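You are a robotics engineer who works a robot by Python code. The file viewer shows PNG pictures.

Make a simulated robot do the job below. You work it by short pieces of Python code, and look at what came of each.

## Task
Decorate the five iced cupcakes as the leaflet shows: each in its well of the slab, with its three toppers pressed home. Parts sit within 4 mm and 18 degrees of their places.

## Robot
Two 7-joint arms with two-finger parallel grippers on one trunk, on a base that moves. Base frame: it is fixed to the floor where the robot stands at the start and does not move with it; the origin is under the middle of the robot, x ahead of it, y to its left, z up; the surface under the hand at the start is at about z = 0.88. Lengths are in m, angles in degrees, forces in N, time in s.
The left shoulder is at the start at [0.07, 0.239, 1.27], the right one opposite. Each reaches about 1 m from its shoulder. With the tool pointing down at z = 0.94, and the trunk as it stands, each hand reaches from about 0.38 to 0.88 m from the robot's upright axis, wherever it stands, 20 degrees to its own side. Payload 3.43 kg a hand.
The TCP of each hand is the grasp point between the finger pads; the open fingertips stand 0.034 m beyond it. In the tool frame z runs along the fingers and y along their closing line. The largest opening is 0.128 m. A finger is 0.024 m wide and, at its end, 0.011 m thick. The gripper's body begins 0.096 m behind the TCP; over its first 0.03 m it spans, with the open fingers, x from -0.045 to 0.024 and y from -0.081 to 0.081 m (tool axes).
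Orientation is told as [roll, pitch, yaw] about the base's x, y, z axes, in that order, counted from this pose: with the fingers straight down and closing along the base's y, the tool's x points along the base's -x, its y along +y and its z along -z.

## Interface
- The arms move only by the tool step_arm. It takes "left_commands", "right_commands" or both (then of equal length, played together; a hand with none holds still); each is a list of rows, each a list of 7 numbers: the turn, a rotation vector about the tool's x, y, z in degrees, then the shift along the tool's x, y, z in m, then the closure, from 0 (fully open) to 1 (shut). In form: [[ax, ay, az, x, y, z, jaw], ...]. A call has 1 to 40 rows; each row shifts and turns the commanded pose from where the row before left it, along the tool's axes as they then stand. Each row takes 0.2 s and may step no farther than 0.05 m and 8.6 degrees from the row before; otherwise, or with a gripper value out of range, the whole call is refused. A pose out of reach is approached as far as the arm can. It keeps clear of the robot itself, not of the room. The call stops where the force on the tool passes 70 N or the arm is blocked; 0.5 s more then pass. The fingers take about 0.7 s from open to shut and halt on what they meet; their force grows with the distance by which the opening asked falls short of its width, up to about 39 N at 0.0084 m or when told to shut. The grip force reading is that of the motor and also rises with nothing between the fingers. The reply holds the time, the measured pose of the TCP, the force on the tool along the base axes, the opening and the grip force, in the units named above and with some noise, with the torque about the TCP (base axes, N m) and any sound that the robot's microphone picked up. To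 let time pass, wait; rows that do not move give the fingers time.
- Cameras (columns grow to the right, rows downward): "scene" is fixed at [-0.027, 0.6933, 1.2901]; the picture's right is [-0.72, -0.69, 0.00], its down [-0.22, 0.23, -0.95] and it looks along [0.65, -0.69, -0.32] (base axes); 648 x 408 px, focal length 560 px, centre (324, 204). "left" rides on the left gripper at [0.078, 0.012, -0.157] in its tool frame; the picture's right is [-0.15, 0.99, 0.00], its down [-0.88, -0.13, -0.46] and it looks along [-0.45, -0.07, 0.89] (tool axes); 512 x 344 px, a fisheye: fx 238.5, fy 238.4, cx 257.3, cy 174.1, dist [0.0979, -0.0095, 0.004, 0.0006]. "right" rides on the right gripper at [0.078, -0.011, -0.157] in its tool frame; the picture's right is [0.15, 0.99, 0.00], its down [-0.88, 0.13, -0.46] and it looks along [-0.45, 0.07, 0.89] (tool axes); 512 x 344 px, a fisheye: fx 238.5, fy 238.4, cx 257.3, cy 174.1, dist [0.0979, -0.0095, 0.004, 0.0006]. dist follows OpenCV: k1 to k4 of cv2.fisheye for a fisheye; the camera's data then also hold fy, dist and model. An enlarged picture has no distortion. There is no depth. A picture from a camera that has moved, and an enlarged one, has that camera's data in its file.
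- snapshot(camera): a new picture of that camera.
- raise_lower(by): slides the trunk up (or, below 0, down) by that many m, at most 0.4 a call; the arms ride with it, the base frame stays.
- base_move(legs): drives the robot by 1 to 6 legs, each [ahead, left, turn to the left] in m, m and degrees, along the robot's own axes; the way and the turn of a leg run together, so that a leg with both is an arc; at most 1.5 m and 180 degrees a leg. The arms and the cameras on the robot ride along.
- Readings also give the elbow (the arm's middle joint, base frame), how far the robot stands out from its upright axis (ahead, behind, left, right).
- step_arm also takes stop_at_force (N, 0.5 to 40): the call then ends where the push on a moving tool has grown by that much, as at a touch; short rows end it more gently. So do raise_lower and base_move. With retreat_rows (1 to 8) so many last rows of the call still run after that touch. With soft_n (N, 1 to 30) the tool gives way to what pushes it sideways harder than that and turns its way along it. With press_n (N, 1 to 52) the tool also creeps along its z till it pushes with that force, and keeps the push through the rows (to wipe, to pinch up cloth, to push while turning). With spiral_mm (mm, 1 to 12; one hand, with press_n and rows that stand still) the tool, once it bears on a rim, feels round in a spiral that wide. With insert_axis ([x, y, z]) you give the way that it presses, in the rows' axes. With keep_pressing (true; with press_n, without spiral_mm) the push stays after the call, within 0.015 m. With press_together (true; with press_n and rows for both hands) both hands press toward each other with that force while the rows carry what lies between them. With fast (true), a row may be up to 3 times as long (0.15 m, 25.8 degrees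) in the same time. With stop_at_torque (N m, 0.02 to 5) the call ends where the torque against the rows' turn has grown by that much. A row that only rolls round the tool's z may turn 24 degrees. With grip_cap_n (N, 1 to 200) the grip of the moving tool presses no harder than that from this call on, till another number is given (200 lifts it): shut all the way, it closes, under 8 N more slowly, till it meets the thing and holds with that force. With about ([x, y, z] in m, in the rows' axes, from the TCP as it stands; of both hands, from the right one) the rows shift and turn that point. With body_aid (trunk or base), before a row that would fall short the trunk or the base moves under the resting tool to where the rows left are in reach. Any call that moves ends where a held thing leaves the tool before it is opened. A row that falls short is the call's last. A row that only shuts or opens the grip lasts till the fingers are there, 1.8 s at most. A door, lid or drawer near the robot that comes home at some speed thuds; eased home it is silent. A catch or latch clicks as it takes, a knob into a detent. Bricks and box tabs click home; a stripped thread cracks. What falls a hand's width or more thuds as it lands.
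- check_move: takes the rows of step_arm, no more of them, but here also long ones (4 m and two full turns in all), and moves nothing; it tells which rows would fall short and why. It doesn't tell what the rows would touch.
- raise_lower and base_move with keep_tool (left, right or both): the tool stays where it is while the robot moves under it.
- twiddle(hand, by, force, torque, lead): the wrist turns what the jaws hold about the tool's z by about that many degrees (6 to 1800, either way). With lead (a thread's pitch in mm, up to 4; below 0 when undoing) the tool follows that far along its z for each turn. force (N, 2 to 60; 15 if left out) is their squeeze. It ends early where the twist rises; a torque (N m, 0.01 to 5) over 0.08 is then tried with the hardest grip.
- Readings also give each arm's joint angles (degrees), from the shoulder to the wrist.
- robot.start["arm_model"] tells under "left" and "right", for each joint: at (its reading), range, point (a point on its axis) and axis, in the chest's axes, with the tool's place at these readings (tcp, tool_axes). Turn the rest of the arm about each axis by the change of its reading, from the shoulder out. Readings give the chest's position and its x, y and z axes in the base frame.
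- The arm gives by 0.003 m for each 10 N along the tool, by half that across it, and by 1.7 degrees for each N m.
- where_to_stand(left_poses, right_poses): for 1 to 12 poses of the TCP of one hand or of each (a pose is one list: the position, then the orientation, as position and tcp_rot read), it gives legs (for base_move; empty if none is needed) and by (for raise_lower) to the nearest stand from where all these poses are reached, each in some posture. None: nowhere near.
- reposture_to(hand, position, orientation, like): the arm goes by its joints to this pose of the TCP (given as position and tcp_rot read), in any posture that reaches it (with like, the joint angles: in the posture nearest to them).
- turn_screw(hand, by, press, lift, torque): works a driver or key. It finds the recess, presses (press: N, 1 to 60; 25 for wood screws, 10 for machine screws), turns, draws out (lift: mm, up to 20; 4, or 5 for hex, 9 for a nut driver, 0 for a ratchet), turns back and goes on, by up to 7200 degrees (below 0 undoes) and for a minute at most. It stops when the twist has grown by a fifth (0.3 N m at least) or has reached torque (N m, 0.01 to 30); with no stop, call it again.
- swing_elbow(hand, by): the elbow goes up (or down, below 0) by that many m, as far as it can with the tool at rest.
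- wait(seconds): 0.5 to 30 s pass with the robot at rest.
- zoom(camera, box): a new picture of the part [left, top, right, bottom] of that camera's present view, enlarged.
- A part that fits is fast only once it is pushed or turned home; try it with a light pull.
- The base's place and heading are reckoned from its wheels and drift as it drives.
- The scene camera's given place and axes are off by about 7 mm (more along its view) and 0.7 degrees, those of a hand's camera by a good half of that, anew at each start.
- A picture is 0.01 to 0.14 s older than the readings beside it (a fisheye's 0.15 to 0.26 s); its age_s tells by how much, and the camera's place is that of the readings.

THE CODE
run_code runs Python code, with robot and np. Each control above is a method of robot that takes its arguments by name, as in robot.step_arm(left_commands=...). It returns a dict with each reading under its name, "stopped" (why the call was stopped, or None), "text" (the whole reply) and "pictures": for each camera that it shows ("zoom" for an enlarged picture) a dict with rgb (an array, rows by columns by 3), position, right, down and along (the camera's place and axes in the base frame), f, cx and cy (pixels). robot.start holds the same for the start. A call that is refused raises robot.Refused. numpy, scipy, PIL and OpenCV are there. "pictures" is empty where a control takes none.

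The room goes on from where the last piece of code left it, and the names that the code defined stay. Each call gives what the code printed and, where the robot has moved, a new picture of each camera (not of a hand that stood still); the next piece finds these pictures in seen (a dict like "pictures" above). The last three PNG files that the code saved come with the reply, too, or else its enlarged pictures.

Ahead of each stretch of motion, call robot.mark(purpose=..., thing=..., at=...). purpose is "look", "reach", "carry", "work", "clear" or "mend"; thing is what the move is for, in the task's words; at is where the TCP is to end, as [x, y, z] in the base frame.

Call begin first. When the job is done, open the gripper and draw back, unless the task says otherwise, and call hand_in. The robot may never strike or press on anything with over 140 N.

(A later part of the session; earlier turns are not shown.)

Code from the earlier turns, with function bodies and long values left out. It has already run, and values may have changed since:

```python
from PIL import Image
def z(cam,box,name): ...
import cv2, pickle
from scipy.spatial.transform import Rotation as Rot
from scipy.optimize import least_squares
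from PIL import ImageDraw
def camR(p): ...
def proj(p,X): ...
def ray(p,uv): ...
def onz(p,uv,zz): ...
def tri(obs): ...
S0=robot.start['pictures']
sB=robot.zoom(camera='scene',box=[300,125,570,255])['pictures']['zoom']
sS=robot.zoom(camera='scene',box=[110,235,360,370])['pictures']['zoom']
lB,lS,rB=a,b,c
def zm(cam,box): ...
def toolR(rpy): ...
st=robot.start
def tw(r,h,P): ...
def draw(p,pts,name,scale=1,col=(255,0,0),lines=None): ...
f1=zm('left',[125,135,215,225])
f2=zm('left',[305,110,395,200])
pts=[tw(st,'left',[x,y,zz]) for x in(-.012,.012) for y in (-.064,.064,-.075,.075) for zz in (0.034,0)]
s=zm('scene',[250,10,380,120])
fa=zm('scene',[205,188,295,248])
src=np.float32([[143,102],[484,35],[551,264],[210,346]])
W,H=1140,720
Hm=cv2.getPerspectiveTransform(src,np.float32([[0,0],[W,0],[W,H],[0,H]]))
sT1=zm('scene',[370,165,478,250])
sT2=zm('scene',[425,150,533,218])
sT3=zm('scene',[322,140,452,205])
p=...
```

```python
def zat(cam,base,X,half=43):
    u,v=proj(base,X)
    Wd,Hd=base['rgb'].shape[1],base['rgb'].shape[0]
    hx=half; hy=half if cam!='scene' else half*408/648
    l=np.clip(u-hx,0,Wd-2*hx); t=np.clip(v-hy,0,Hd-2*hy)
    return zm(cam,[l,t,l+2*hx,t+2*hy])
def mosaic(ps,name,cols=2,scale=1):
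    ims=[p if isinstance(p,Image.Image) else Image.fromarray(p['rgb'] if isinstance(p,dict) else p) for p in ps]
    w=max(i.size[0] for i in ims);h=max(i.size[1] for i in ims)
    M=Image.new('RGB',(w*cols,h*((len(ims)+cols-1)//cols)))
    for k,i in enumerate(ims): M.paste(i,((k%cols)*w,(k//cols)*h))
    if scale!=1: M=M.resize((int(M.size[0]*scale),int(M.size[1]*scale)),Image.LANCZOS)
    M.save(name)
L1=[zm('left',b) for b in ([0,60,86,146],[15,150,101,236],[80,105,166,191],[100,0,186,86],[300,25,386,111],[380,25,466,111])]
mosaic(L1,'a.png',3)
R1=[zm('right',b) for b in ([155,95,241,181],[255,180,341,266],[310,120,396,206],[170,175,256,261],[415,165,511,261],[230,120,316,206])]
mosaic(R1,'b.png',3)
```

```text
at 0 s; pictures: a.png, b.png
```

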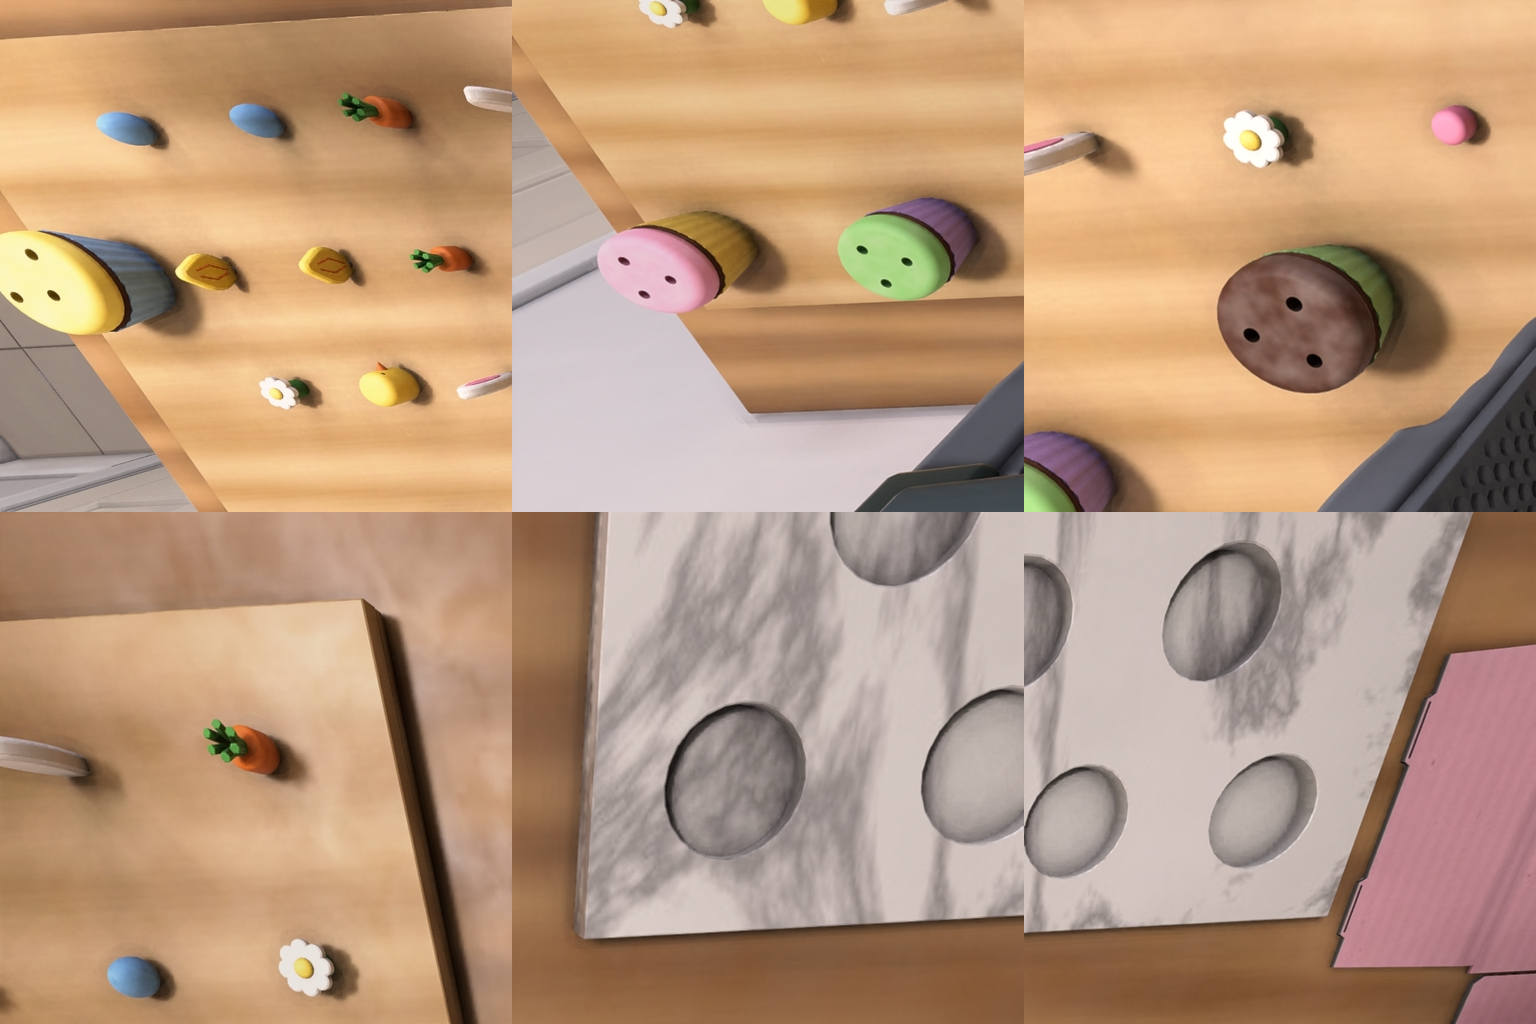

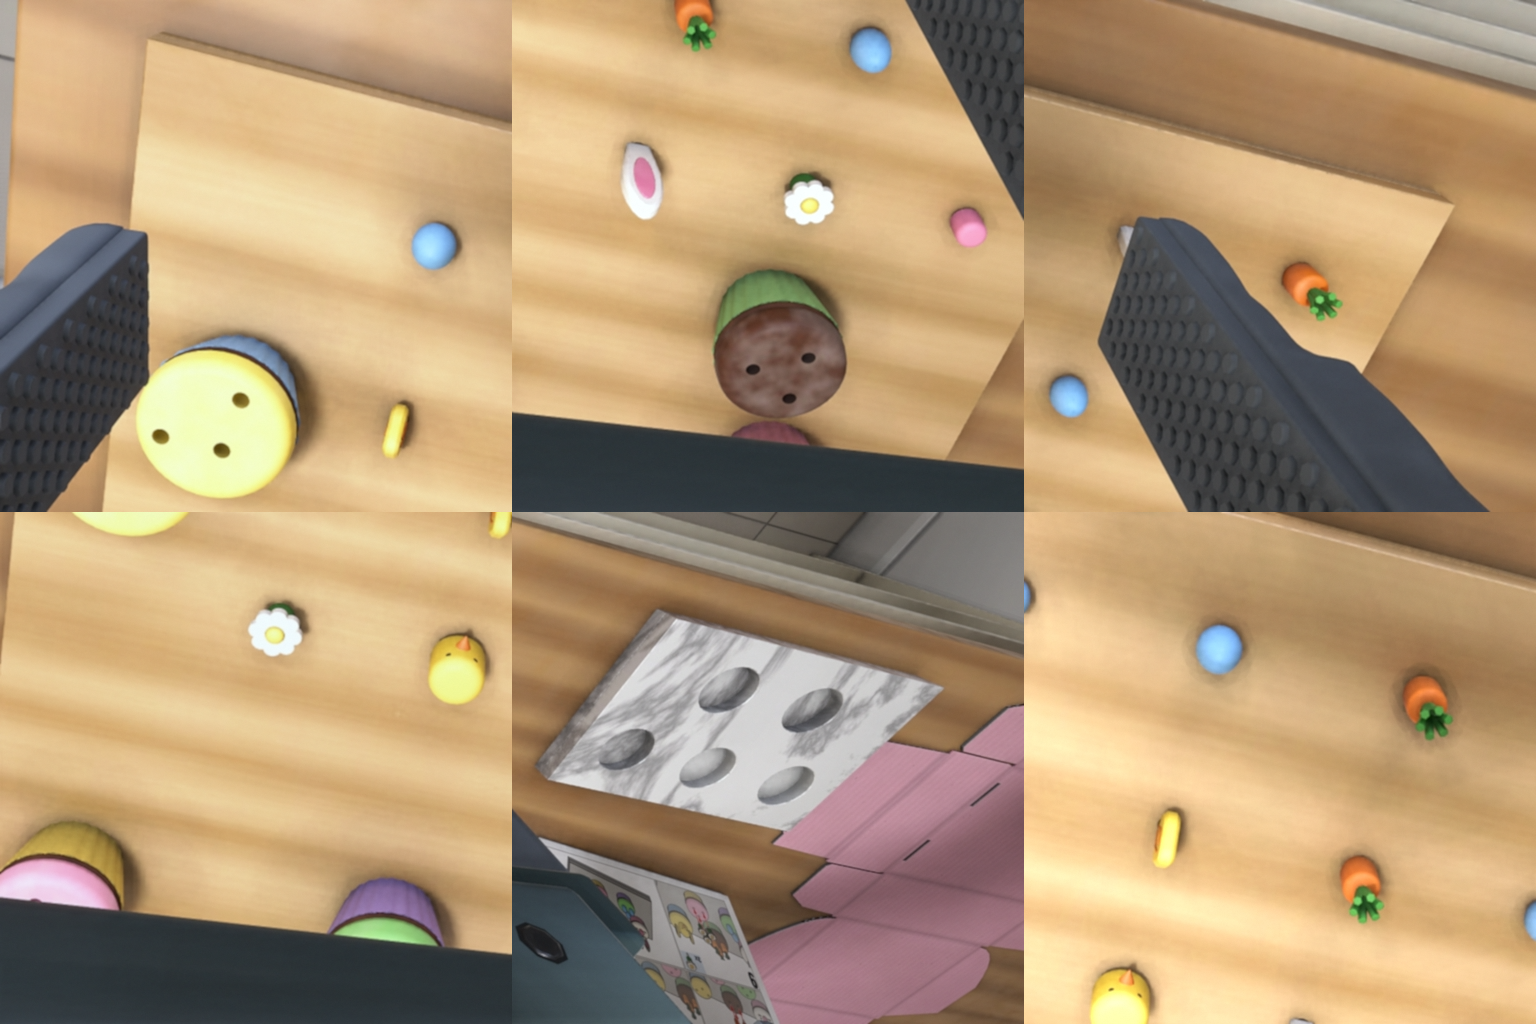

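```python
CAL={'scene':np.zeros(6),'left':np.zeros(6),'right':np.zeros(6)}
def corr(p,cam,cal=None):
    c=(cal or CAL)[cam]; R=camR(p); q=dict(p)
    q['position']=p['position']+R@c[:3]; R2=R@Rot.from_rotvec(c[3:]).as_matrix()
    q['right'],q['down'],q['along']=R2.T; return q
OBS=[] # (name,cam,pic,uv)
def ob(cam,p,sc,off,d):
    for n,uv in d.items(): OBS.append((n,cam,p,(np.array(uv,float)-off)/sc))
ob('scene',sT3,2,0,dict(wN=(181,381),wA=(213,354),wB=(285,371),b3=(522,423),b2=(624,417),b1=(600,445),g3=(747,239),g2=(739,262),g1=(825,255),p3=(1107,154),p2=(1085,172),p1=(1172,171),d2=(828,611)))
ob('scene',sT2,2,0,dict(y3=(1019,159),y2=(959,177),y1=(1045,202),d3=(489,294),e1=(87,648),e2=(941,574),e3=(1160,492)))
ob('scene',sT1,2,0,dict(d1=(505,423),B1=(817,721)))
ob('scene',sB,1,0,dict(B2=(633,206)))
ob('scene',sS,1,0,dict(S1=(24,186),S2=(428,57),S3=(613,147),S4=(181,324),W1=(149.5,191),W2=(290,142.5),W3=(414,101),W4=(296.5,218.5),W5=(433.5,166.5)))
ob('left',L1[0],1,0,dict(y1=(31,255),y2=(54,295),y3=(17,298),d3=(276,394),e3=(126,129),e2=(257,120)))
ob('left',L1[1],1,np.array([512,0]),dict(p1=(624,261),p2=(671,279),p3=(644,294),g1=(862,249),g2=(907,261),g3=(886,283)))
ob('left',L1[2],1,np.array([1024,0]),dict(b1=(1294,304),b2=(1251,335),b3=(1314,360),d2=(1250,140)))
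ob('left',L1[3],1,np.array([0,512]),dict(B1=(362,600),d1=(304,968),e1=(134,977)))
ob('left',L1[4],1,np.array([512,512]),dict(S2=(587,937),W3=(735,780)))
ob('left',L1[5],1,np.array([1024,512]),dict(S1=(1328,915),W1=(1263,810),W2=(1076,821),W4=(1222,611)))
ob('left',lS,1,0,dict(S3=(42,141),S4=(441,115),W5=(162,217)))
ob('left',lB,1,0,dict(B2=(69,289)))
ob('right',R1[0],1,0,dict(y1=(241,400),y2=(221,450),y3=(160,436),e3=(434,245),B2=(147,39)))
ob('right',R1[1],1,np.array([512,0]),dict(b1=(808,358),b2=(752,369),b3=(789,398),d2=(809,205),e1=(871,50)))
ob('right',R1[2],1,np.array([1024,0]),dict(B1=(1453,205)))
ob('right',R1[3],1,np.array([0,512]),dict(d3=(274,635)))
ob('right',R1[4],1,np.array([512,512]),dict(S3=(674,617),S4=(943,688),S2=(551,780)))
ob('right',R1[5],1,np.array([1024,512]),dict(e2=(1219,649)))
FOB=[('left','left',f1,(305,123.5),(1,-1)),('left','left',f1,(346,245.5),(-1,-1)),('left','left',f2,(114,155.5),(1,1)),('left','left',f2,(116,286),(-1,1)),
('right','right',R1[0],(148,233),(1,-1)),('right','right',R1[0],(149,378),(-1,-1)),('right','right',R1[2],(115,216),(1,1)),('right','right',R1[2],(74,343),(-1,1)),
('scene','left',s,(395.5,335.5),(-1,-1)),('scene','left',s,(431.5,341),(1,-1)),('scene','left',s,(240.5,372),(1,1))]
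names=sorted({o[0] for o in OBS})
groups={'cup':[n for n in names if n[0] in 'wbgpy'],'slab':[n for n in names if n[0] in 'SW'],'board':['B1','B2'],'d':['d1','d2','d3'],'e':['e1','e2','e3']}
def gz(n): return [g for g,v in groups.items() if n in v][0]
G=list(groups)
def unpack(x):
    cal={'scene':x[0:6],'left':x[6:12],'right':x[12:18]}; zs=dict(zip(G,x[18:23])); ex=x[23:26]
    P={n:np.r_[x[26+2*i:28+2*i],zs[gz(n)]] for i,n in enumerate(names)}
    return cal,zs,ex,P
def res(x):
    cal,zs,ex,P=unpack(x); r=[]
    for n,cam,p,uv in OBS: r+=list((proj(corr(p,cam,cal),P[n])-uv)/1.0)
    for cam,h,p,uv,(sx,sy) in FOB:
        r+=list((proj(corr(p,cam,cal),tw(st,h,[sx*(.012+ex[0]),sy*(.064+ex[1]),.034+ex[2]]))-uv)/1.5)
    for cam,(a_,b_) in dict(scene=(.008,.012),left=(.003,.006),right=(.003,.006)).items(): r+=list(cal[cam][:3]/a_)+list(cal[cam][3:]/b_)
    r+=list(ex/0.0005)
    return np.array(r)
x0=np.zeros(26+2*len(names)); x0[18:23]=[.945,.905,.9,.92,.91]
for i,n in enumerate(names):
    o=[o for o in OBS if o[0]==n][-1]; x0[26+2*i:28+2*i]=onz(o[2],o[3],.92)[:2]
sol=least_squares(res,x0,loss='soft_l1',x_scale=0.001)
cal,zs,ex,P=unpack(sol.x); CAL.update(cal)
print({k:(v[:3]*1000,np.degrees(v[3:])) for k,v in cal.items()},zs,ex, np.sqrt(np.mean(sol.fun**2)))
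for n in names: print(n,P[n])
print(sol.fun[2*len(OBS):])
C=np.linalg.inv(sol.jac.T@sol.jac); print(np.sqrt(np.diag(C))[:26]*1000)
```

```text
{'scene': (array([ 6.4981,  1.1243, 11.8401]), array([-0.3681,  0.8476, -0.0007])), 'left': (array([ 3.5105, -2.8052,  3.6637]), array([-0.178 ,  0.0792,  0.1487])), 'right': (array([ 3.1115, -1.5766,  6.8427]), array([-0.0306,  0.2683, -0.2033]))} {'cup': np.float64(0.9422086626872487), 'slab': np.float64(0.8995923469936875), 'board': np.float64(0.897201454512052), 'd': np.float64(0.913632480823628), 'e': np.float64(0.9077173485525675)} [-0.0003  0.001  -0.0002] 0.5194826276114046
B1 [ 0.4564 -0.1516  0.8972]
B2 [ 0.4113 -0.6085  0.8972]
S1 [0.6784 0.3531 0.8996]
S2 [0.6513 0.0758 0.8996]
S3 [0.473  0.092  0.8996]
S4 [0.5003 0.3698 0.8996]
W1 [0.6234 0.3084 0.8996]
W2 [0.6149 0.2189 0.8996]
W3 [0.6061 0.1291 0.8996]
W4 [0.5397 0.2716 0.8996]
W5 [0.5308 0.1818 0.8996]
b1 [ 0.6951 -0.2861  0.9422]
b2 [ 0.7048 -0.308   0.9422]
b3 [ 0.7186 -0.2884  0.9422]
d1 [ 0.5703 -0.2124  0.9136]
d2 [ 0.6376 -0.2945  0.9136]
d3 [ 0.6158 -0.5183  0.9136]
e1 [ 0.5629 -0.2868  0.9077]
e2 [ 0.4736 -0.4288  0.9077]
e3 [ 0.4662 -0.5034  0.9077]
g1 [ 0.7588 -0.4637  0.9422]
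g2 [ 0.7703 -0.4426  0.9422]
g3 [ 0.7829 -0.4634  0.9422]
p1 [ 0.7456 -0.605   0.9422]
p2 [ 0.7612 -0.5868  0.9422]
p3 [ 0.7688 -0.6099  0.9422]
wA [ 0.8075 -0.2842  0.9422]
wB [ 0.7854 -0.2844  0.9422]
wN [ 0.7971 -0.261   0.9422]
y1 [ 0.5213 -0.5627  0.9422]
y2 [ 0.5423 -0.569   0.9422]
y3 [ 0.5401 -0.5908  0.9422]
[-0.1029  0.8909 -0.0936  0.6102 -0.0125 -0.4597 -0.075  -1.1228  0.4389 -1.1006  0.0347  0.5312 -0.1463  0.3841 -0.1598 -0.2488 -0.2641  0.3539 -0.4655
 -0.0364 -0.0971 -0.1877  0.8123  0.1405  1.48   -0.5354  1.2328 -0.001   1.1702 -0.9351  1.2212 -0.5178  0.2304  0.4325  1.0372 -0.5255  2.2809 -0.089
  0.7805 -0.5913 -0.5169  2.0832 -0.3894]
[1.8602 1.5144 1.8251 1.4527 1.7074 1.0829 0.2669 0.5946 0.8976 2.5043 1.0634 1.1572 0.3176 0.4988 1.0214 1.8548 1.2833 1.481  0.8576 0.8547 0.8443 0.8539
 0.829  0.125  0.2715 0.5503]
at 0 s; pictures: none, as the robot has not moved
```

```python
cs=lambda p:corr(p,'scene'); cl=lambda p:corr(p,'left'); cr=lambda p:corr(p,'right')
ZB=zs['board']; ZS=zs['slab']
def side(p,XY,uv):
    # intersect with the vertical plane through XY facing the camera: (lateral mm, z)
    n=np.r_[np.asarray(XY)[:2]-p['position'][:2],0]; n/=np.linalg.norm(n); t=np.array([n[1],-n[0],0])
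    d=ray(p,uv); k=(np.r_[np.asarray(XY)[:2],0]-p['position'])@n/(d@n); X=p['position']+k*d
    return round(float((X[:2]-np.asarray(XY)[:2])@t[:2]*1000),1),round(float((X[2]-ZB)*1000),1)
T={}
T['ear1']=tri([(cs(sT1),(511,252.5)),(cl(L1[3]),(82,253))])[0]
T['ear2']=tri([(cs(sT1),(336,132.5)),(cl(L1[2]),(70,145)),(cr(R1[1]),(126,146))])[0]
T['nose']=tri([(cs(sT1),(119.5,187)),(cl(L1[2]),(431,125)),(cr(R1[1]),(456,227))])[0]
T['chick']=tri([(cs(sT2),(132,190)),(cl(L1[0]),(388,386)),(cr(R1[3]),(457,157))])[0]
T['c1']=tri([(cs(sT1),(396.5,274)),(cl(L1[3]),(255,238)),(cr(R1[2]),(282,285))])[0]
T['c2']=tri([(cs(sT1),(468,154)),(cl(L1[0]),(452,258)),(cr(R1[5]),(336,366))])[0]
T['c3']=tri([(cs(sT1),(611,195)),(cl(L1[0]),(388,111)),(cr(R1[5]),(401,186))])[0]
T['w1']=tri([(cs(sT2),(294,233)),(cl(L1[0]),(326,265)),(cr(R1[5]),(144,326))])[0]
T['w2']=tri([(cs(sT2),(406,196)),(cl(L1[0]),(208,271)),(cr(R1[0]),(396,429))])[0]
for n in('d1','d2','d3','e1','e2','e3'): T[n]=P[n]
for k,v in T.items(): print(k,v)
q=cs(sT1); q2=cs(sT2)
for n,pp,L in [('ear1',q,[(1027,300),(1010,512)]),('nose',q,[(239,340),(208,375),(270,375),(239,409)]),('c1',q,[(800,440),(768,447),(831,447),(794,503),(756,550),(830,550),(790,598)]),('e1',q,[(729,323),(690,381),(765,381),(726,421)]),('d1',q,[(505,412),(452,435),(557,435),(472,480),(530,480),(501,501)]),('chick',q2,[(268,312),(203,385),(324,385),(262,450),(332,400)]),('w1',q2,[(595,389),(537,462),(640,475),(585,532)])]:
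    print(n,[side(pp,T[n],np.array(u)/2) for u in L])
cb=(P['b1']+P['b2']+P['b3'])/3
print('cup',[side(cs(sT3),cb,np.array(u)/2) for u in [(456,465),(707,465),(453,490),(707,492),(486,615),(667,617)]])
print('well',[onz(cs(sS),u,ZS) for u in [(248,221),(345,216),(296,196),(297,241)]])
print('slab corner',side(cs(sS),P['S4'],(181,324)),side(cs(sS),P['S4'],(182,344)),side(cs(sS),P['S4'],(183,360)))
print('board corner',[side(q,P['B1'],np.array(u)/2) for u in [(817,721),(813,777),(812,803)]])
sc=cs(S0['scene'])
print('floor',[onz(sc,u,0) for u in [(577,285),(603,265),(648,283)]])
print('floor r',[onz(cr(S0['right']),u,0) for u in [(5,110),(60,118),(0,165),(305,20),(330,62),(375,73),(415,50),(424,20)]])
print('table',[onz(cr(S0['right']),u,0.88) for u in [(161,71),(330,112),(480,183)]])
print('leaflet',tri([(sc,(298,229)),(cl(S0['left']),(257,129))]),tri([(sc,(25,103)),(cl(S0['left']),(492,281))]))
```

```text
ear1 [ 0.4872 -0.2787  0.898 ]
ear2 [ 0.6308 -0.3685  0.8977]
nose [ 0.6449 -0.2197  0.9049]
chick [ 0.6225 -0.4437  0.9109]
c1 [ 0.4958 -0.2044  0.9076]
c2 [ 0.5554 -0.3615  0.9069]
c3 [ 0.4805 -0.3539  0.9071]
w1 [ 0.548  -0.4359  0.9107]
w2 [ 0.5405 -0.5104  0.9104]
d1 [ 0.5703 -0.2124  0.9136]
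d2 [ 0.6376 -0.2945  0.9136]
d3 [ 0.6158 -0.5183  0.9136]
e1 [ 0.5629 -0.2868  0.9077]
e2 [ 0.4736 -0.4288  0.9077]
e3 [ 0.4662 -0.5034  0.9077]
ear1 [(-1.2, 46.4), (-0.8, -0.0)]
nose [(-0.1, 15.7), (-6.5, 7.3), (7.0, 7.9), (0.5, -0.3)]
c1 [(0.3, 33.0), (-5.8, 31.0), (6.4, 32.0), (0.1, 19.7), (-6.6, 9.1), (7.7, 10.4), (0.7, -0.5)]
e1 [(-0.4, 22.2), (-7.8, 8.4), (8.2, 9.6), (0.5, -0.2)]
d1 [(0.0, 18.8), (-10.6, 13.1), (11.0, 14.4), (-6.0, 3.4), (6.0, 4.1), (0.3, -0.9)]
chick [(-0.4, 27.0), (-11.7, 11.3), (11.4, 13.0), (0.6, -1.1), (13.2, 10.0)]
w1 [(-0.3, 28.4), (-9.5, 13.3), (9.3, 12.4), (0.4, 0.3)]
cup [(-28.0, 35.1), (28.3, 37.1), (-28.5, 29.2), (28.6, 30.8), (-20.1, -0.2), (20.9, 0.9)]
well [array([0.5568, 0.291 , 0.8996]), array([0.5237, 0.2524, 0.8996]), array([0.5603, 0.2567, 0.8996]), array([0.5214, 0.2859, 0.8996])]
slab corner (0.2, 2.4) (-0.2, -8.4) (-0.4, -17.2)
board corner [(0.1, 0.1), (0.2, -11.3), (0.4, -16.6)]
floor [array([ 0.7607, -2.0363,  0.    ]), array([ 0.7447, -2.3752,  0.    ]), array([ 0.507 , -2.3065,  0.    ])]
floor r [array([ 0.7527, -2.3335,  0.    ]), array([ 0.7829, -1.7494,  0.    ]), array([ 1.2555, -2.5938,  0.    ]), array([ 0.0648, -0.2452,  0.    ]), array([ 0.257 , -0.0637,  0.    ]), array([0.2538, 0.2178, 0.    ]), array([0.0519, 0.4398, 0.    ]), array([-0.1382,  0.4517,  0.    ])]
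table [array([ 0.3604, -0.6534,  0.88  ]), array([ 0.394 , -0.2994,  0.88  ]), array([0.4898, 0.2381, 0.88  ])]
leaflet (array([ 0.7056, -0.0328,  0.8853]), array([0.0005, 0.0005])) (array([0.9375, 0.3456, 1.1447]), array([0.0016, 0.0016]))
at 0 s; pictures: none, as the robot has not moved
```

```python
AM=robot.start['arm_model']['left']
q0=np.array(AM['at']); rng=np.array(AM['range']); PT=np.array(AM['point']); AX=np.array(AM['axis']); AX/=np.linalg.norm(AX,axis=1)[:,None]
def fk(q):
    R=np.eye(3); t=np.zeros(3); pts=[];axs=[]
    for i in range(7):
        pts.append(R@PT[i]+t); axs.append(R@AX[i])
        Ri=Rot.from_rotvec(AX[i]*np.radians(q[i]-q0[i])).as_matrix()
        t=t+R@(PT[i]-Ri@PT[i]); R=R@Ri
    return R@np.array(AM['tcp'])+t, R@np.array(AM['tool_axes']).T, np.array(pts),np.array(axs)
def ik(p,Rt,q,it=60):
    q=np.array(q,float)
    for _ in range(it):
        x,R,pts,axs=fk(q); e=np.r_[p-x,0.3*Rot.from_matrix(Rt@R.T).as_rotvec()]
        if np.linalg.norm(e)<2e-4: break
        J=np.vstack([np.cross(axs,x-pts).T,0.3*axs.T])
        dq=np.degrees(J.T@np.linalg.solve(J@J.T+1e-4*np.eye(6),e)); dq*=min(1,10/np.abs(dq).max())
        q=np.clip(q+dq,rng[:,0],rng[:,1])
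    return q,np.linalg.norm(e)
YT=-5.6
cupc={k:np.mean([P[k+i] for i in '123'],0) for k in 'bgp'}
cupc['w']=(P['wA']+P['wB'])/4+P['wN']/2; cupc['y']=(P['y1']+P['y3'])/4+P['y2']/2
poses=[('w',cupc['w'],-45),('W1',P['W1'],41),('b',cupc['b'],0),('W2',P['W2'],-30),('y',cupc['y'],-75),('W3',P['W3'],65),('g',cupc['g'],-20),('W4',P['W4'],4),('p',cupc['p'],-30),('W5',P['W5'],6),
('ear1',T['ear1'],-95),('ear2',T['ear2'],-95),('W1e',P['W1'],-95),('ear1',T['ear1'],85),('W1e',P['W1'],85),('c1',T['c1'],0),('e3',T['e3'],0),('e3',T['e3'],-60),('c3',T['c3'],0),('W4',P['W4'],55),('W5',P['W5'],55),('W5',P['W5'],-65)]
def evalstand(bx,by,th,verbose=False,zc=1.2692):
    Rb=Rot.from_euler('z',th,degrees=True).as_matrix(); out=[]
    for n,X,yaw in poses:
        p=Rb.T@(np.array([X[0]-bx,X[1]-by,0.95-zc]))-[0.005,-0.002,0]
        q,e=ik(p,toolR([0,0,yaw-th]),q0)
        m=np.minimum(q-rng[:,0],rng[:,1]-q)
        if verbose: print(n,yaw,np.round(q),round(e,4),'elbow',np.round(fk(q)[2][3],2))
        out.append((e,m.min()))
    return out
for bx,by,th in [(0.03,-0.36,-25),(0.03,-0.33,-40)]:
    print(bx,by,th,'edge dist',(0.394-bx)*0.995-(-0.2994-by)*0.0976); evalstand(bx,by,th,True)
print(robot.where_to_stand(left_poses=[[X[0],X[1],0.95,0,0,y] for n,X,y in poses[:10]+poses[15:17]])['text'])
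```

```text
0.03 -0.36 -25 edge dist 0.35626544
w -45 [  80.   52.  -87.   84.  -96.   85. -168.] 0.0 elbow [ 0.35  0.56 -0.05]
W1 41 [  82.  105.  -99.   75.  -84.   74. -145.] 0.0 elbow [-0.01  0.66  0.  ]
b 0 [  80.   55.  -88.  103.  -97.   85. -107.] 0.0 elbow [ 0.33  0.58 -0.05]
W2 -30 [  82.  107.  -98.   93.  -88.   74. -172.] 0.1431 elbow [-0.03  0.66  0.01]
y -75 [  81.   19.  -91.  103.  -99.   88. -146.] 0.0 elbow [ 0.48  0.35 -0.06]
W3 65 [ 78. 105. -95. 106. -92.  74. -89.] 0.0 elbow [-0.01  0.66  0.01]
g -20 [  82.   32.  -88.   76.  -96.   86. -131.] 0.0 elbow [ 0.44  0.44 -0.05]
W4 4 [  82.  117. -100.   95.  -88.   73. -172.] 0.0047 elbow [-0.1   0.64  0.02]
p -30 [  82.   12.  -89.   54.  -96.   86. -142.] 0.0001 elbow [ 0.49  0.3  -0.05]
W5 6 [  78.  116.  -98.  111.  -92.   71. -155.] 0.0 elbow [-0.09  0.64  0.03]
ear1 -95 [  75.   60.  -91.  142. -105.   88. -168.] 0.0 elbow [ 0.3   0.6  -0.06]
ear2 -95 [  93.   47. -108.  113.  -94.   75. -172.] 0.0617 elbow [0.38 0.53 0.01]
W1e -95 [  85.  105. -101.   76.  -85.   75. -172.] 0.5647 elbow [-0.02  0.66 -0.  ]
ear1 85 [  77.   60.  -93.  142. -105.   87.   13.] 0.0 elbow [ 0.3   0.6  -0.05]
W1e 85 [  83.  105. -100.   75.  -84.   75. -101.] 0.0 elbow [-0.01  0.66  0.  ]
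c1 0 [  75.   74.  -91.  144. -105.   84.  -84.] 0.0 elbow [ 0.21  0.64 -0.04]
e3 0 [  80.   25.  -93.  122. -101.   88.  -58.] 0.0 elbow [ 0.46  0.39 -0.07]
e3 -60 [  80.   25.  -93.  122. -101.   89. -118.] 0.0002 elbow [ 0.46  0.39 -0.07]
c3 0 [  78.   47.  -93.  138. -104.   88.  -64.] 0.0001 elbow [ 0.37  0.53 -0.07]
W4 55 [  83.  117. -100.   95.  -88.   73. -122.] 0.0 elbow [-0.1   0.64  0.01]
W5 55 [  80.  116.  -99.  111.  -92.   72. -106.] 0.0 elbow [-0.09  0.64  0.02]
W5 -65 [  73.  116.  -96.  111.  -91.   68. -172.] 0.2805 elbow [-0.09  0.64  0.04]
0.03 -0.33 -40 edge dist 0.35919344
w -45 [  78.   72.  -87.   95.  -94.   82. -162.] 0.0 elbow [ 0.23  0.64 -0.03]
W1 41 [  90.  126. -103.   78.  -88.   77. -146.] 0.0 elbow [-0.16  0.61 -0.01]
b 0 [  78.   74.  -89.  112.  -97.   82. -102.] 0.0 elbow [ 0.21  0.65 -0.03]
W2 -30 [  86.  127. -103.   96.  -90.   74. -172.] 0.1537 elbow [-0.17  0.6   0.01]
y -75 [  80.   35.  -90.  111. -100.   87. -138.] 0.0 elbow [ 0.43  0.46 -0.06]
W3 65 [  83.  126. -102.  111.  -93.   73.  -90.] 0.0 elbow [-0.16  0.61  0.02]
g -20 [  80.   51.  -88.   88.  -96.   85. -123.] 0.0002 elbow [ 0.36  0.55 -0.05]
W4 4 [  87.  137. -103.   97.  -90.   75. -172.] 0.0223 elbow [-0.23  0.56  0.01]
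p -30 [  82.   32.  -88.   70.  -96.   85. -132.] 0.0 elbow [ 0.44  0.44 -0.05]
W5 6 [  83.  137. -104.  113.  -93.   71. -158.] 0.0 elbow [-0.23  0.56  0.03]
ear1 -95 [  72.   76.  -91.  144. -108.   85. -161.] 0.0497 elbow [ 0.19  0.65 -0.04]
ear2 -95 [  86.   65. -100.  121.  -98.   80. -172.] 0.0318 elbow [ 0.27  0.62 -0.02]
W1e -95 [  91.  126. -103.   80.  -89.   78. -172.] 0.5725 elbow [-0.16  0.61 -0.01]
ear1 85 [  75.   76.  -94.  144. -108.   84.   20.] 0.0501 elbow [ 0.19  0.65 -0.04]
W1e 85 [  92.  126. -103.   78.  -89.   78. -102.] 0.0 elbow [-0.16  0.61 -0.01]
c1 0 [  72.   92.  -94.  144. -109.   79.  -79.] 0.06 elbow [ 0.08  0.67 -0.01]
e3 0 [  79.   39.  -93.  129. -102.   88.  -49.] 0.0 elbow [ 0.41  0.49 -0.07]
e3 -60 [  79.   39.  -92.  129. -102.   89. -109.] 0.0001 elbow [ 0.41  0.49 -0.07]
c3 0 [  76.   62.  -93.  144. -106.   87.  -56.] 0.0107 elbow [ 0.29  0.6  -0.06]
W4 55 [  89.  138. -103.   97.  -91.   76. -125.] 0.0 elbow [-0.23  0.55 -0.  ]
W5 55 [  85.  138. -104.  113.  -93.   73. -109.] 0.0 elbow [-0.23  0.55  0.02]
W5 -65 [  77.  136. -104.  113.  -90.   65. -172.] 0.2982 elbow [-0.22  0.56  0.06]
legs: [[0.075, -0.3, 0.0], [0.0, 0.0, -30.0]]
by: 0.1
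at 0 s; pictures: scene
```

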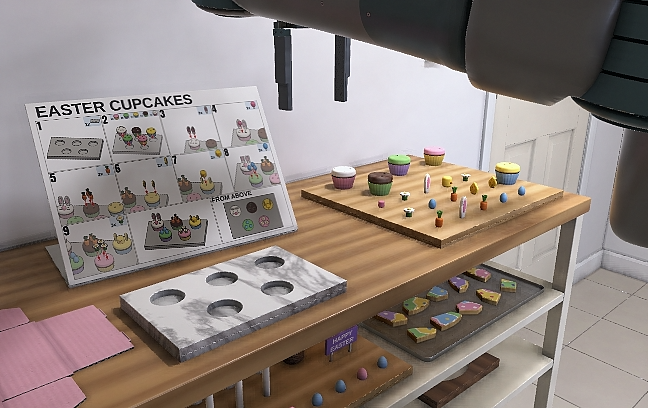

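```python
poses=[('w',cupc['w'],-30),('W1',P['W1'],56),('W1n',P['W1'],24),('y',cupc['y'],-70),('W3',P['W3'],174),('p',cupc['p'],-10),('W5',P['W5'],26),('W4',P['W4'],33),
('ear1',T['ear1'],85),('c1',T['c1'],0),('e3',T['e3'],0),('c3',T['c3'],0),('w2',T['w2'],174)]
for bx,by,th in [(0.0,-0.36,-20),(0.0,-0.32,-25),(0.01,-0.38,-15)]:
    print(bx,by,th,'edge dist',(0.394-bx)*0.995-(-0.2994-by)*0.0976); evalstand(bx,by,th,True)
```

```text
0.0 -0.36 -20 edge dist 0.38611544
w -30 [  81.   41.  -88.   71.  -95.   85. -160.] 0.0 elbow [ 0.41  0.5  -0.05]
W1 56 [  79.   93.  -95.   68.  -84.   76. -130.] 0.0 elbow [ 0.07  0.67 -0.  ]
W1n 24 [  78.   93.  -94.   68.  -84.   76. -162.] 0.0 elbow [ 0.07  0.67 -0.  ]
y -70 [  81.   14.  -91.   94.  -98.   87. -149.] 0.0 elbow [ 0.48  0.31 -0.06]
W3 174 [  74.   93.  -88.  102.  -92.   77. -172.] 0.8645 elbow [ 0.07  0.67 -0.  ]
p -10 [  83.   -3.  -89.   28.  -95.   85. -138.] 0.0 elbow [ 0.49  0.18 -0.05]
W5 26 [  77.  105.  -94.  106.  -91.   73. -133.] 0.0 elbow [-0.01  0.66  0.01]
W4 33 [  79.  105.  -96.   91.  -87.   74. -142.] 0.0 elbow [-0.02  0.66  0.01]
ear1 85 [  79.   54.  -92.  134. -103.   87.    5.] 0.0 elbow [ 0.34  0.57 -0.06]
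c1 0 [  77.   66.  -91.  136. -103.   85.  -90.] 0.0 elbow [ 0.26  0.62 -0.05]
e3 0 [  81.   21.  -93.  114. -100.   88.  -66.] 0.0 elbow [ 0.47  0.36 -0.07]
c3 0 [  79.   42.  -92.  130. -102.   88.  -73.] 0.0001 elbow [ 0.4   0.51 -0.06]
w2 174 [  90.   21. -104.  103.  -93.   77. -172.] 0.4803 elbow [ 0.48  0.37 -0.  ]
0.0 -0.32 -25 edge dist 0.39001944
w -30 [  81.   45.  -87.   74.  -95.   85. -155.] 0.0 elbow [ 0.39  0.52 -0.05]
W1 56 [  81.  101.  -97.   77.  -85.   75. -124.] 0.0 elbow [0.01 0.67 0.  ]
W1n 24 [  80.  101.  -97.   77.  -84.   74. -156.] 0.0001 elbow [0.01 0.67 0.  ]
y -70 [  82.   15.  -91.   92.  -98.   87. -148.] 0.0 elbow [ 0.48  0.32 -0.06]
W3 174 [  73.   99.  -88.  108.  -92.   75. -172.] 0.8373 elbow [0.03 0.67 0.01]
p -10 [  83.   -2.  -88.   26.  -95.   85. -137.] 0.0001 elbow [ 0.49  0.2  -0.05]
W5 26 [  78.  111.  -96.  112.  -93.   72. -128.] 0.0 elbow [-0.06  0.65  0.02]
W4 33 [  80.  112.  -98.   98.  -89.   73. -137.] 0.0 elbow [-0.07  0.65  0.02]
ear1 85 [  78.   55.  -92.  135. -103.   87.   11.] 0.0 elbow [ 0.33  0.57 -0.06]
c1 0 [  76.   67.  -91.  138. -103.   85.  -84.] 0.0 elbow [ 0.26  0.62 -0.05]
e3 0 [  81.   22.  -93.  113. -100.   88.  -64.] 0.0 elbow [ 0.47  0.37 -0.06]
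c3 0 [  79.   43.  -92.  130. -102.   88.  -68.] 0.0001 elbow [ 0.4   0.51 -0.06]
w2 174 [  90.   22. -103.  102.  -93.   77. -172.] 0.4672 elbow [ 0.47  0.37 -0.01]
0.01 -0.38 -15 edge dist 0.37421344
w -30 [  82.   36.  -88.   69.  -95.   85. -162.] 0.0002 elbow [ 0.43  0.47 -0.05]
W1 56 [  78.   87.  -92.   65.  -85.   77. -132.] 0.0 elbow [ 0.12  0.67 -0.01]
W1n 24 [  77.   87.  -91.   65.  -85.   77. -164.] 0.0 elbow [ 0.12  0.67 -0.01]
y -70 [  81.   10.  -92.   94.  -98.   87. -151.] 0.0 elbow [ 0.49  0.28 -0.06]
W3 174 [  76.   88.  -88.  100.  -92.   79. -172.] 0.8741 elbow [ 0.11  0.67 -0.01]
p -10 [  83.   -8.  -89.   26.  -95.   85. -140.] 0.0001 elbow [ 0.48  0.15 -0.05]
W5 26 [  77.  100.  -93.  103.  -92.   75. -135.] 0.0 elbow [0.03 0.67 0.01]
W4 33 [  78.  100.  -94.   88.  -88.   75. -144.] 0.0 elbow [0.03 0.67 0.  ]
ear1 85 [  79.   51.  -92.  133. -103.   87.    3.] 0.0 elbow [ 0.36  0.55 -0.06]
c1 0 [  77.   63.  -91.  134. -103.   86.  -93.] 0.0 elbow [ 0.29  0.61 -0.05]
e3 0 [  81.   17.  -93.  114. -100.   88.  -68.] 0.0 elbow [ 0.48  0.34 -0.07]
c3 0 [  79.   39.  -92.  129. -102.   88.  -75.] 0.0001 elbow [ 0.41  0.49 -0.07]
w2 174 [  90.   17. -104.  103.  -93.   77. -172.] 0.4874 elbow [ 0.48  0.34 -0.  ]
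at 0 s; pictures: none, as the robot has not moved
```

```python
robot.mark(purpose='reach',thing='yellow cupcake',at=[0.61,-0.65,1.165])
r=robot.base_move(legs=[[0.08,-0.3685,-22]])
print(r['text'])
```

```text
t: 3.3
left_position: [0.6089, -0.6479, 1.1654]
left_tcp_rot: [0.1, 0.1, -21.8]
left_contact_force: [-0.6, 1.0, -0.2]
left_ft_torque: [-0.02, 0.03, -0.02]
left_finger_gap: 0.1281
left_grip_force: 0.0
left_joint angles: [98.5, 7.6, -82.2, 73.3, -84.5, 100.9, -113.2]
left_elbow: [0.5655, -0.3164, 1.3359]
right_position: [0.2034, -0.948, 1.2157]
right_tcp_rot: [0.0, 0.1, -21.8]
right_contact_force: [-0.1, 0.1, 0.1]
right_ft_torque: [-0.01, -0.02, 0.03]
right_finger_gap: 0.1282
right_grip_force: 0.0
right_joint angles: [4.1, 122.1, 3.6, 123.8, 121.2, -78.9, 30.6]
right_elbow: [-0.1355, -0.9688, 1.5011]
trunk travel left (down, up): [-0.75, 0.19]
robot x, y, heading: [0.0085, -0.3782, -21.6]
stands out: [0.709, 0.299, 0.337, 0.691]
chest position: [0.0126, -0.3815, 1.2691]
chest axes: [[0.9283, -0.3718, -0.0034], [0.3718, 0.9283, 0.0013], [0.0027, -0.0024, 1.0]]
at 3 s; pictures: scene, right, left
```

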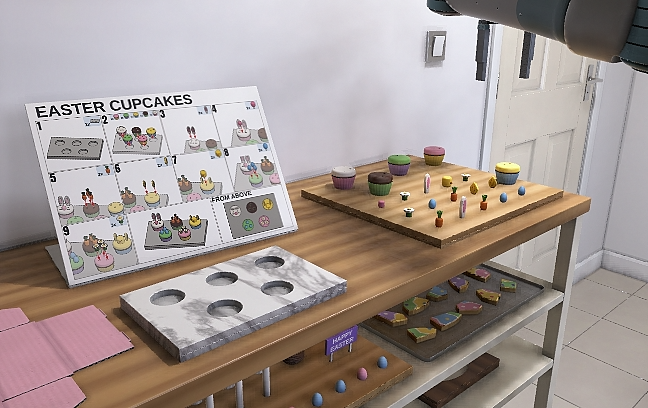

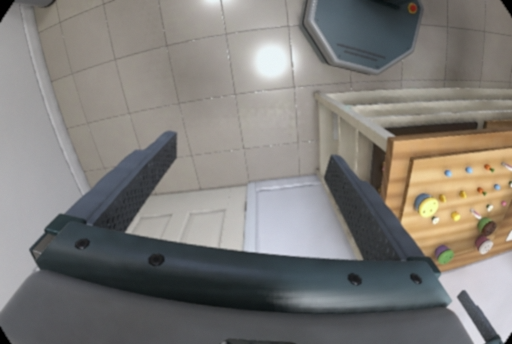

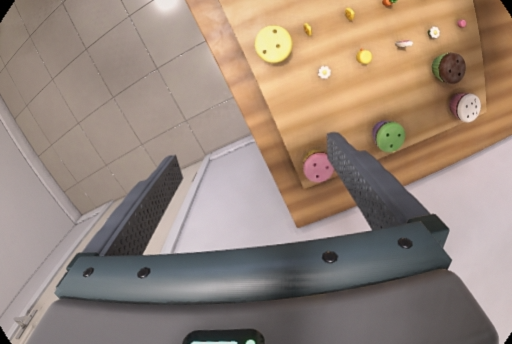

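```python
from scipy import ndimage as ndi
def ortho(p,C,half,res=0.0001,yaw=0.0):
    # top view: up = direction yaw, left = +90 deg
    n=int(round(2*half/res)); g=(np.arange(n)+.5)*res-half
    cu,su=np.cos(np.radians(yaw)),np.sin(np.radians(yaw)); U=np.array([cu,su,0]);V=np.array([-su,cu,0])
    Xw=np.asarray(C)+(-g)[:,None,None]*U+(-g)[None,:,None]*V
    uv=(proj(p,Xw)-.5).astype(np.float32)
    return cv2.remap(p['rgb'],uv[...,0],uv[...,1],cv2.INTER_LINEAR),Xw
def holes(p,C,half=0.034,amin=11,amax=30,thr=0.62):
    im,Xw=ortho(p,C,half); g=im.astype(float).max(2)
    bg=ndi.grey_closing(ndi.gaussian_filter(g,1.5),size=(75,75))
    m=ndi.binary_fill_holes(ndi.binary_opening(g<thr*bg,iterations=2)); lab,n=ndi.label(m); out=[]
    for i in range(1,n+1):
        yy,xx=np.nonzero(lab==i); A=len(yy)*0.01
        if amin<A<amax:
            ev=np.linalg.eigvalsh(np.cov(xx,yy))
            if ev[1]/ev[0]<1.6: out.append((Xw[yy,xx].mean(0),2*np.sqrt(A/np.pi)))
    return out,im
R_1=r; V1=seen['left']; ZC=zs['cup']
PIC1={}; ims=[]
for k in 'ybwgp':
    p=zat('left',cl(V1),cupc[k]); PIC1[k]=p
    hs,im=holes(cl(p),cupc[k],0.04); ims.append(im)
    for X,d in hs:
        n=min((n for n in P if n[0]==k),key=lambda n:np.linalg.norm(P[n]-X)); print(k,n,X,round(d,2),(X-P[n])*1000)
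sF1=zm('scene',[450,15,558,83])
mosaic(ims,'a.png',3,0.6)
draw(cs(sF1),[tw(r,'left',[x,y,.034]) for x in(-.012,.012) for y in (-.065,.065)],'b.png',2)
```

```text
b b3 [ 0.7204 -0.2908  0.9422] 5.95 [ 1.7552 -2.3125  0.    ]
b b2 [ 0.7065 -0.31    0.9422] 5.84 [ 1.6661 -1.9288  0.    ]
b b1 [ 0.6967 -0.2883  0.9422] 5.89 [ 1.6064 -2.26    0.    ]
w wA [ 0.8094 -0.2875  0.9422] 5.61 [ 1.9096 -3.2367  0.    ]
w wA [ 0.8096 -0.2735  0.9422] 4.11 [ 2.1494 10.7578 -0.    ]
w wN [ 0.7986 -0.2635  0.9422] 5.59 [ 1.5276 -2.5369  0.    ]
w wB [ 0.7874 -0.2873  0.9422] 5.59 [ 2.0206 -2.8871  0.    ]
w wB [ 0.7876 -0.2733  0.9422] 4.15 [ 2.2153 11.148   0.    ]
g g3 [ 0.7846 -0.465   0.9422] 5.82 [ 1.6778 -1.5987  0.    ]
g g2 [ 0.7722 -0.4446  0.9422] 5.82 [ 1.8824 -2.0068  0.    ]
g g1 [ 0.7607 -0.4655  0.9422] 5.8 [ 1.8589 -1.8044  0.    ]
p p3 [ 0.7705 -0.6116  0.9422] 5.78 [ 1.7613 -1.6287  0.    ]
p p2 [ 0.763  -0.5889  0.9422] 5.33 [ 1.7204 -2.0577  0.    ]
p p1 [ 0.7469 -0.6066  0.9422] 5.3 [ 1.3849 -1.5999  0.    ]
at 3 s; pictures: a.png, b.png
```

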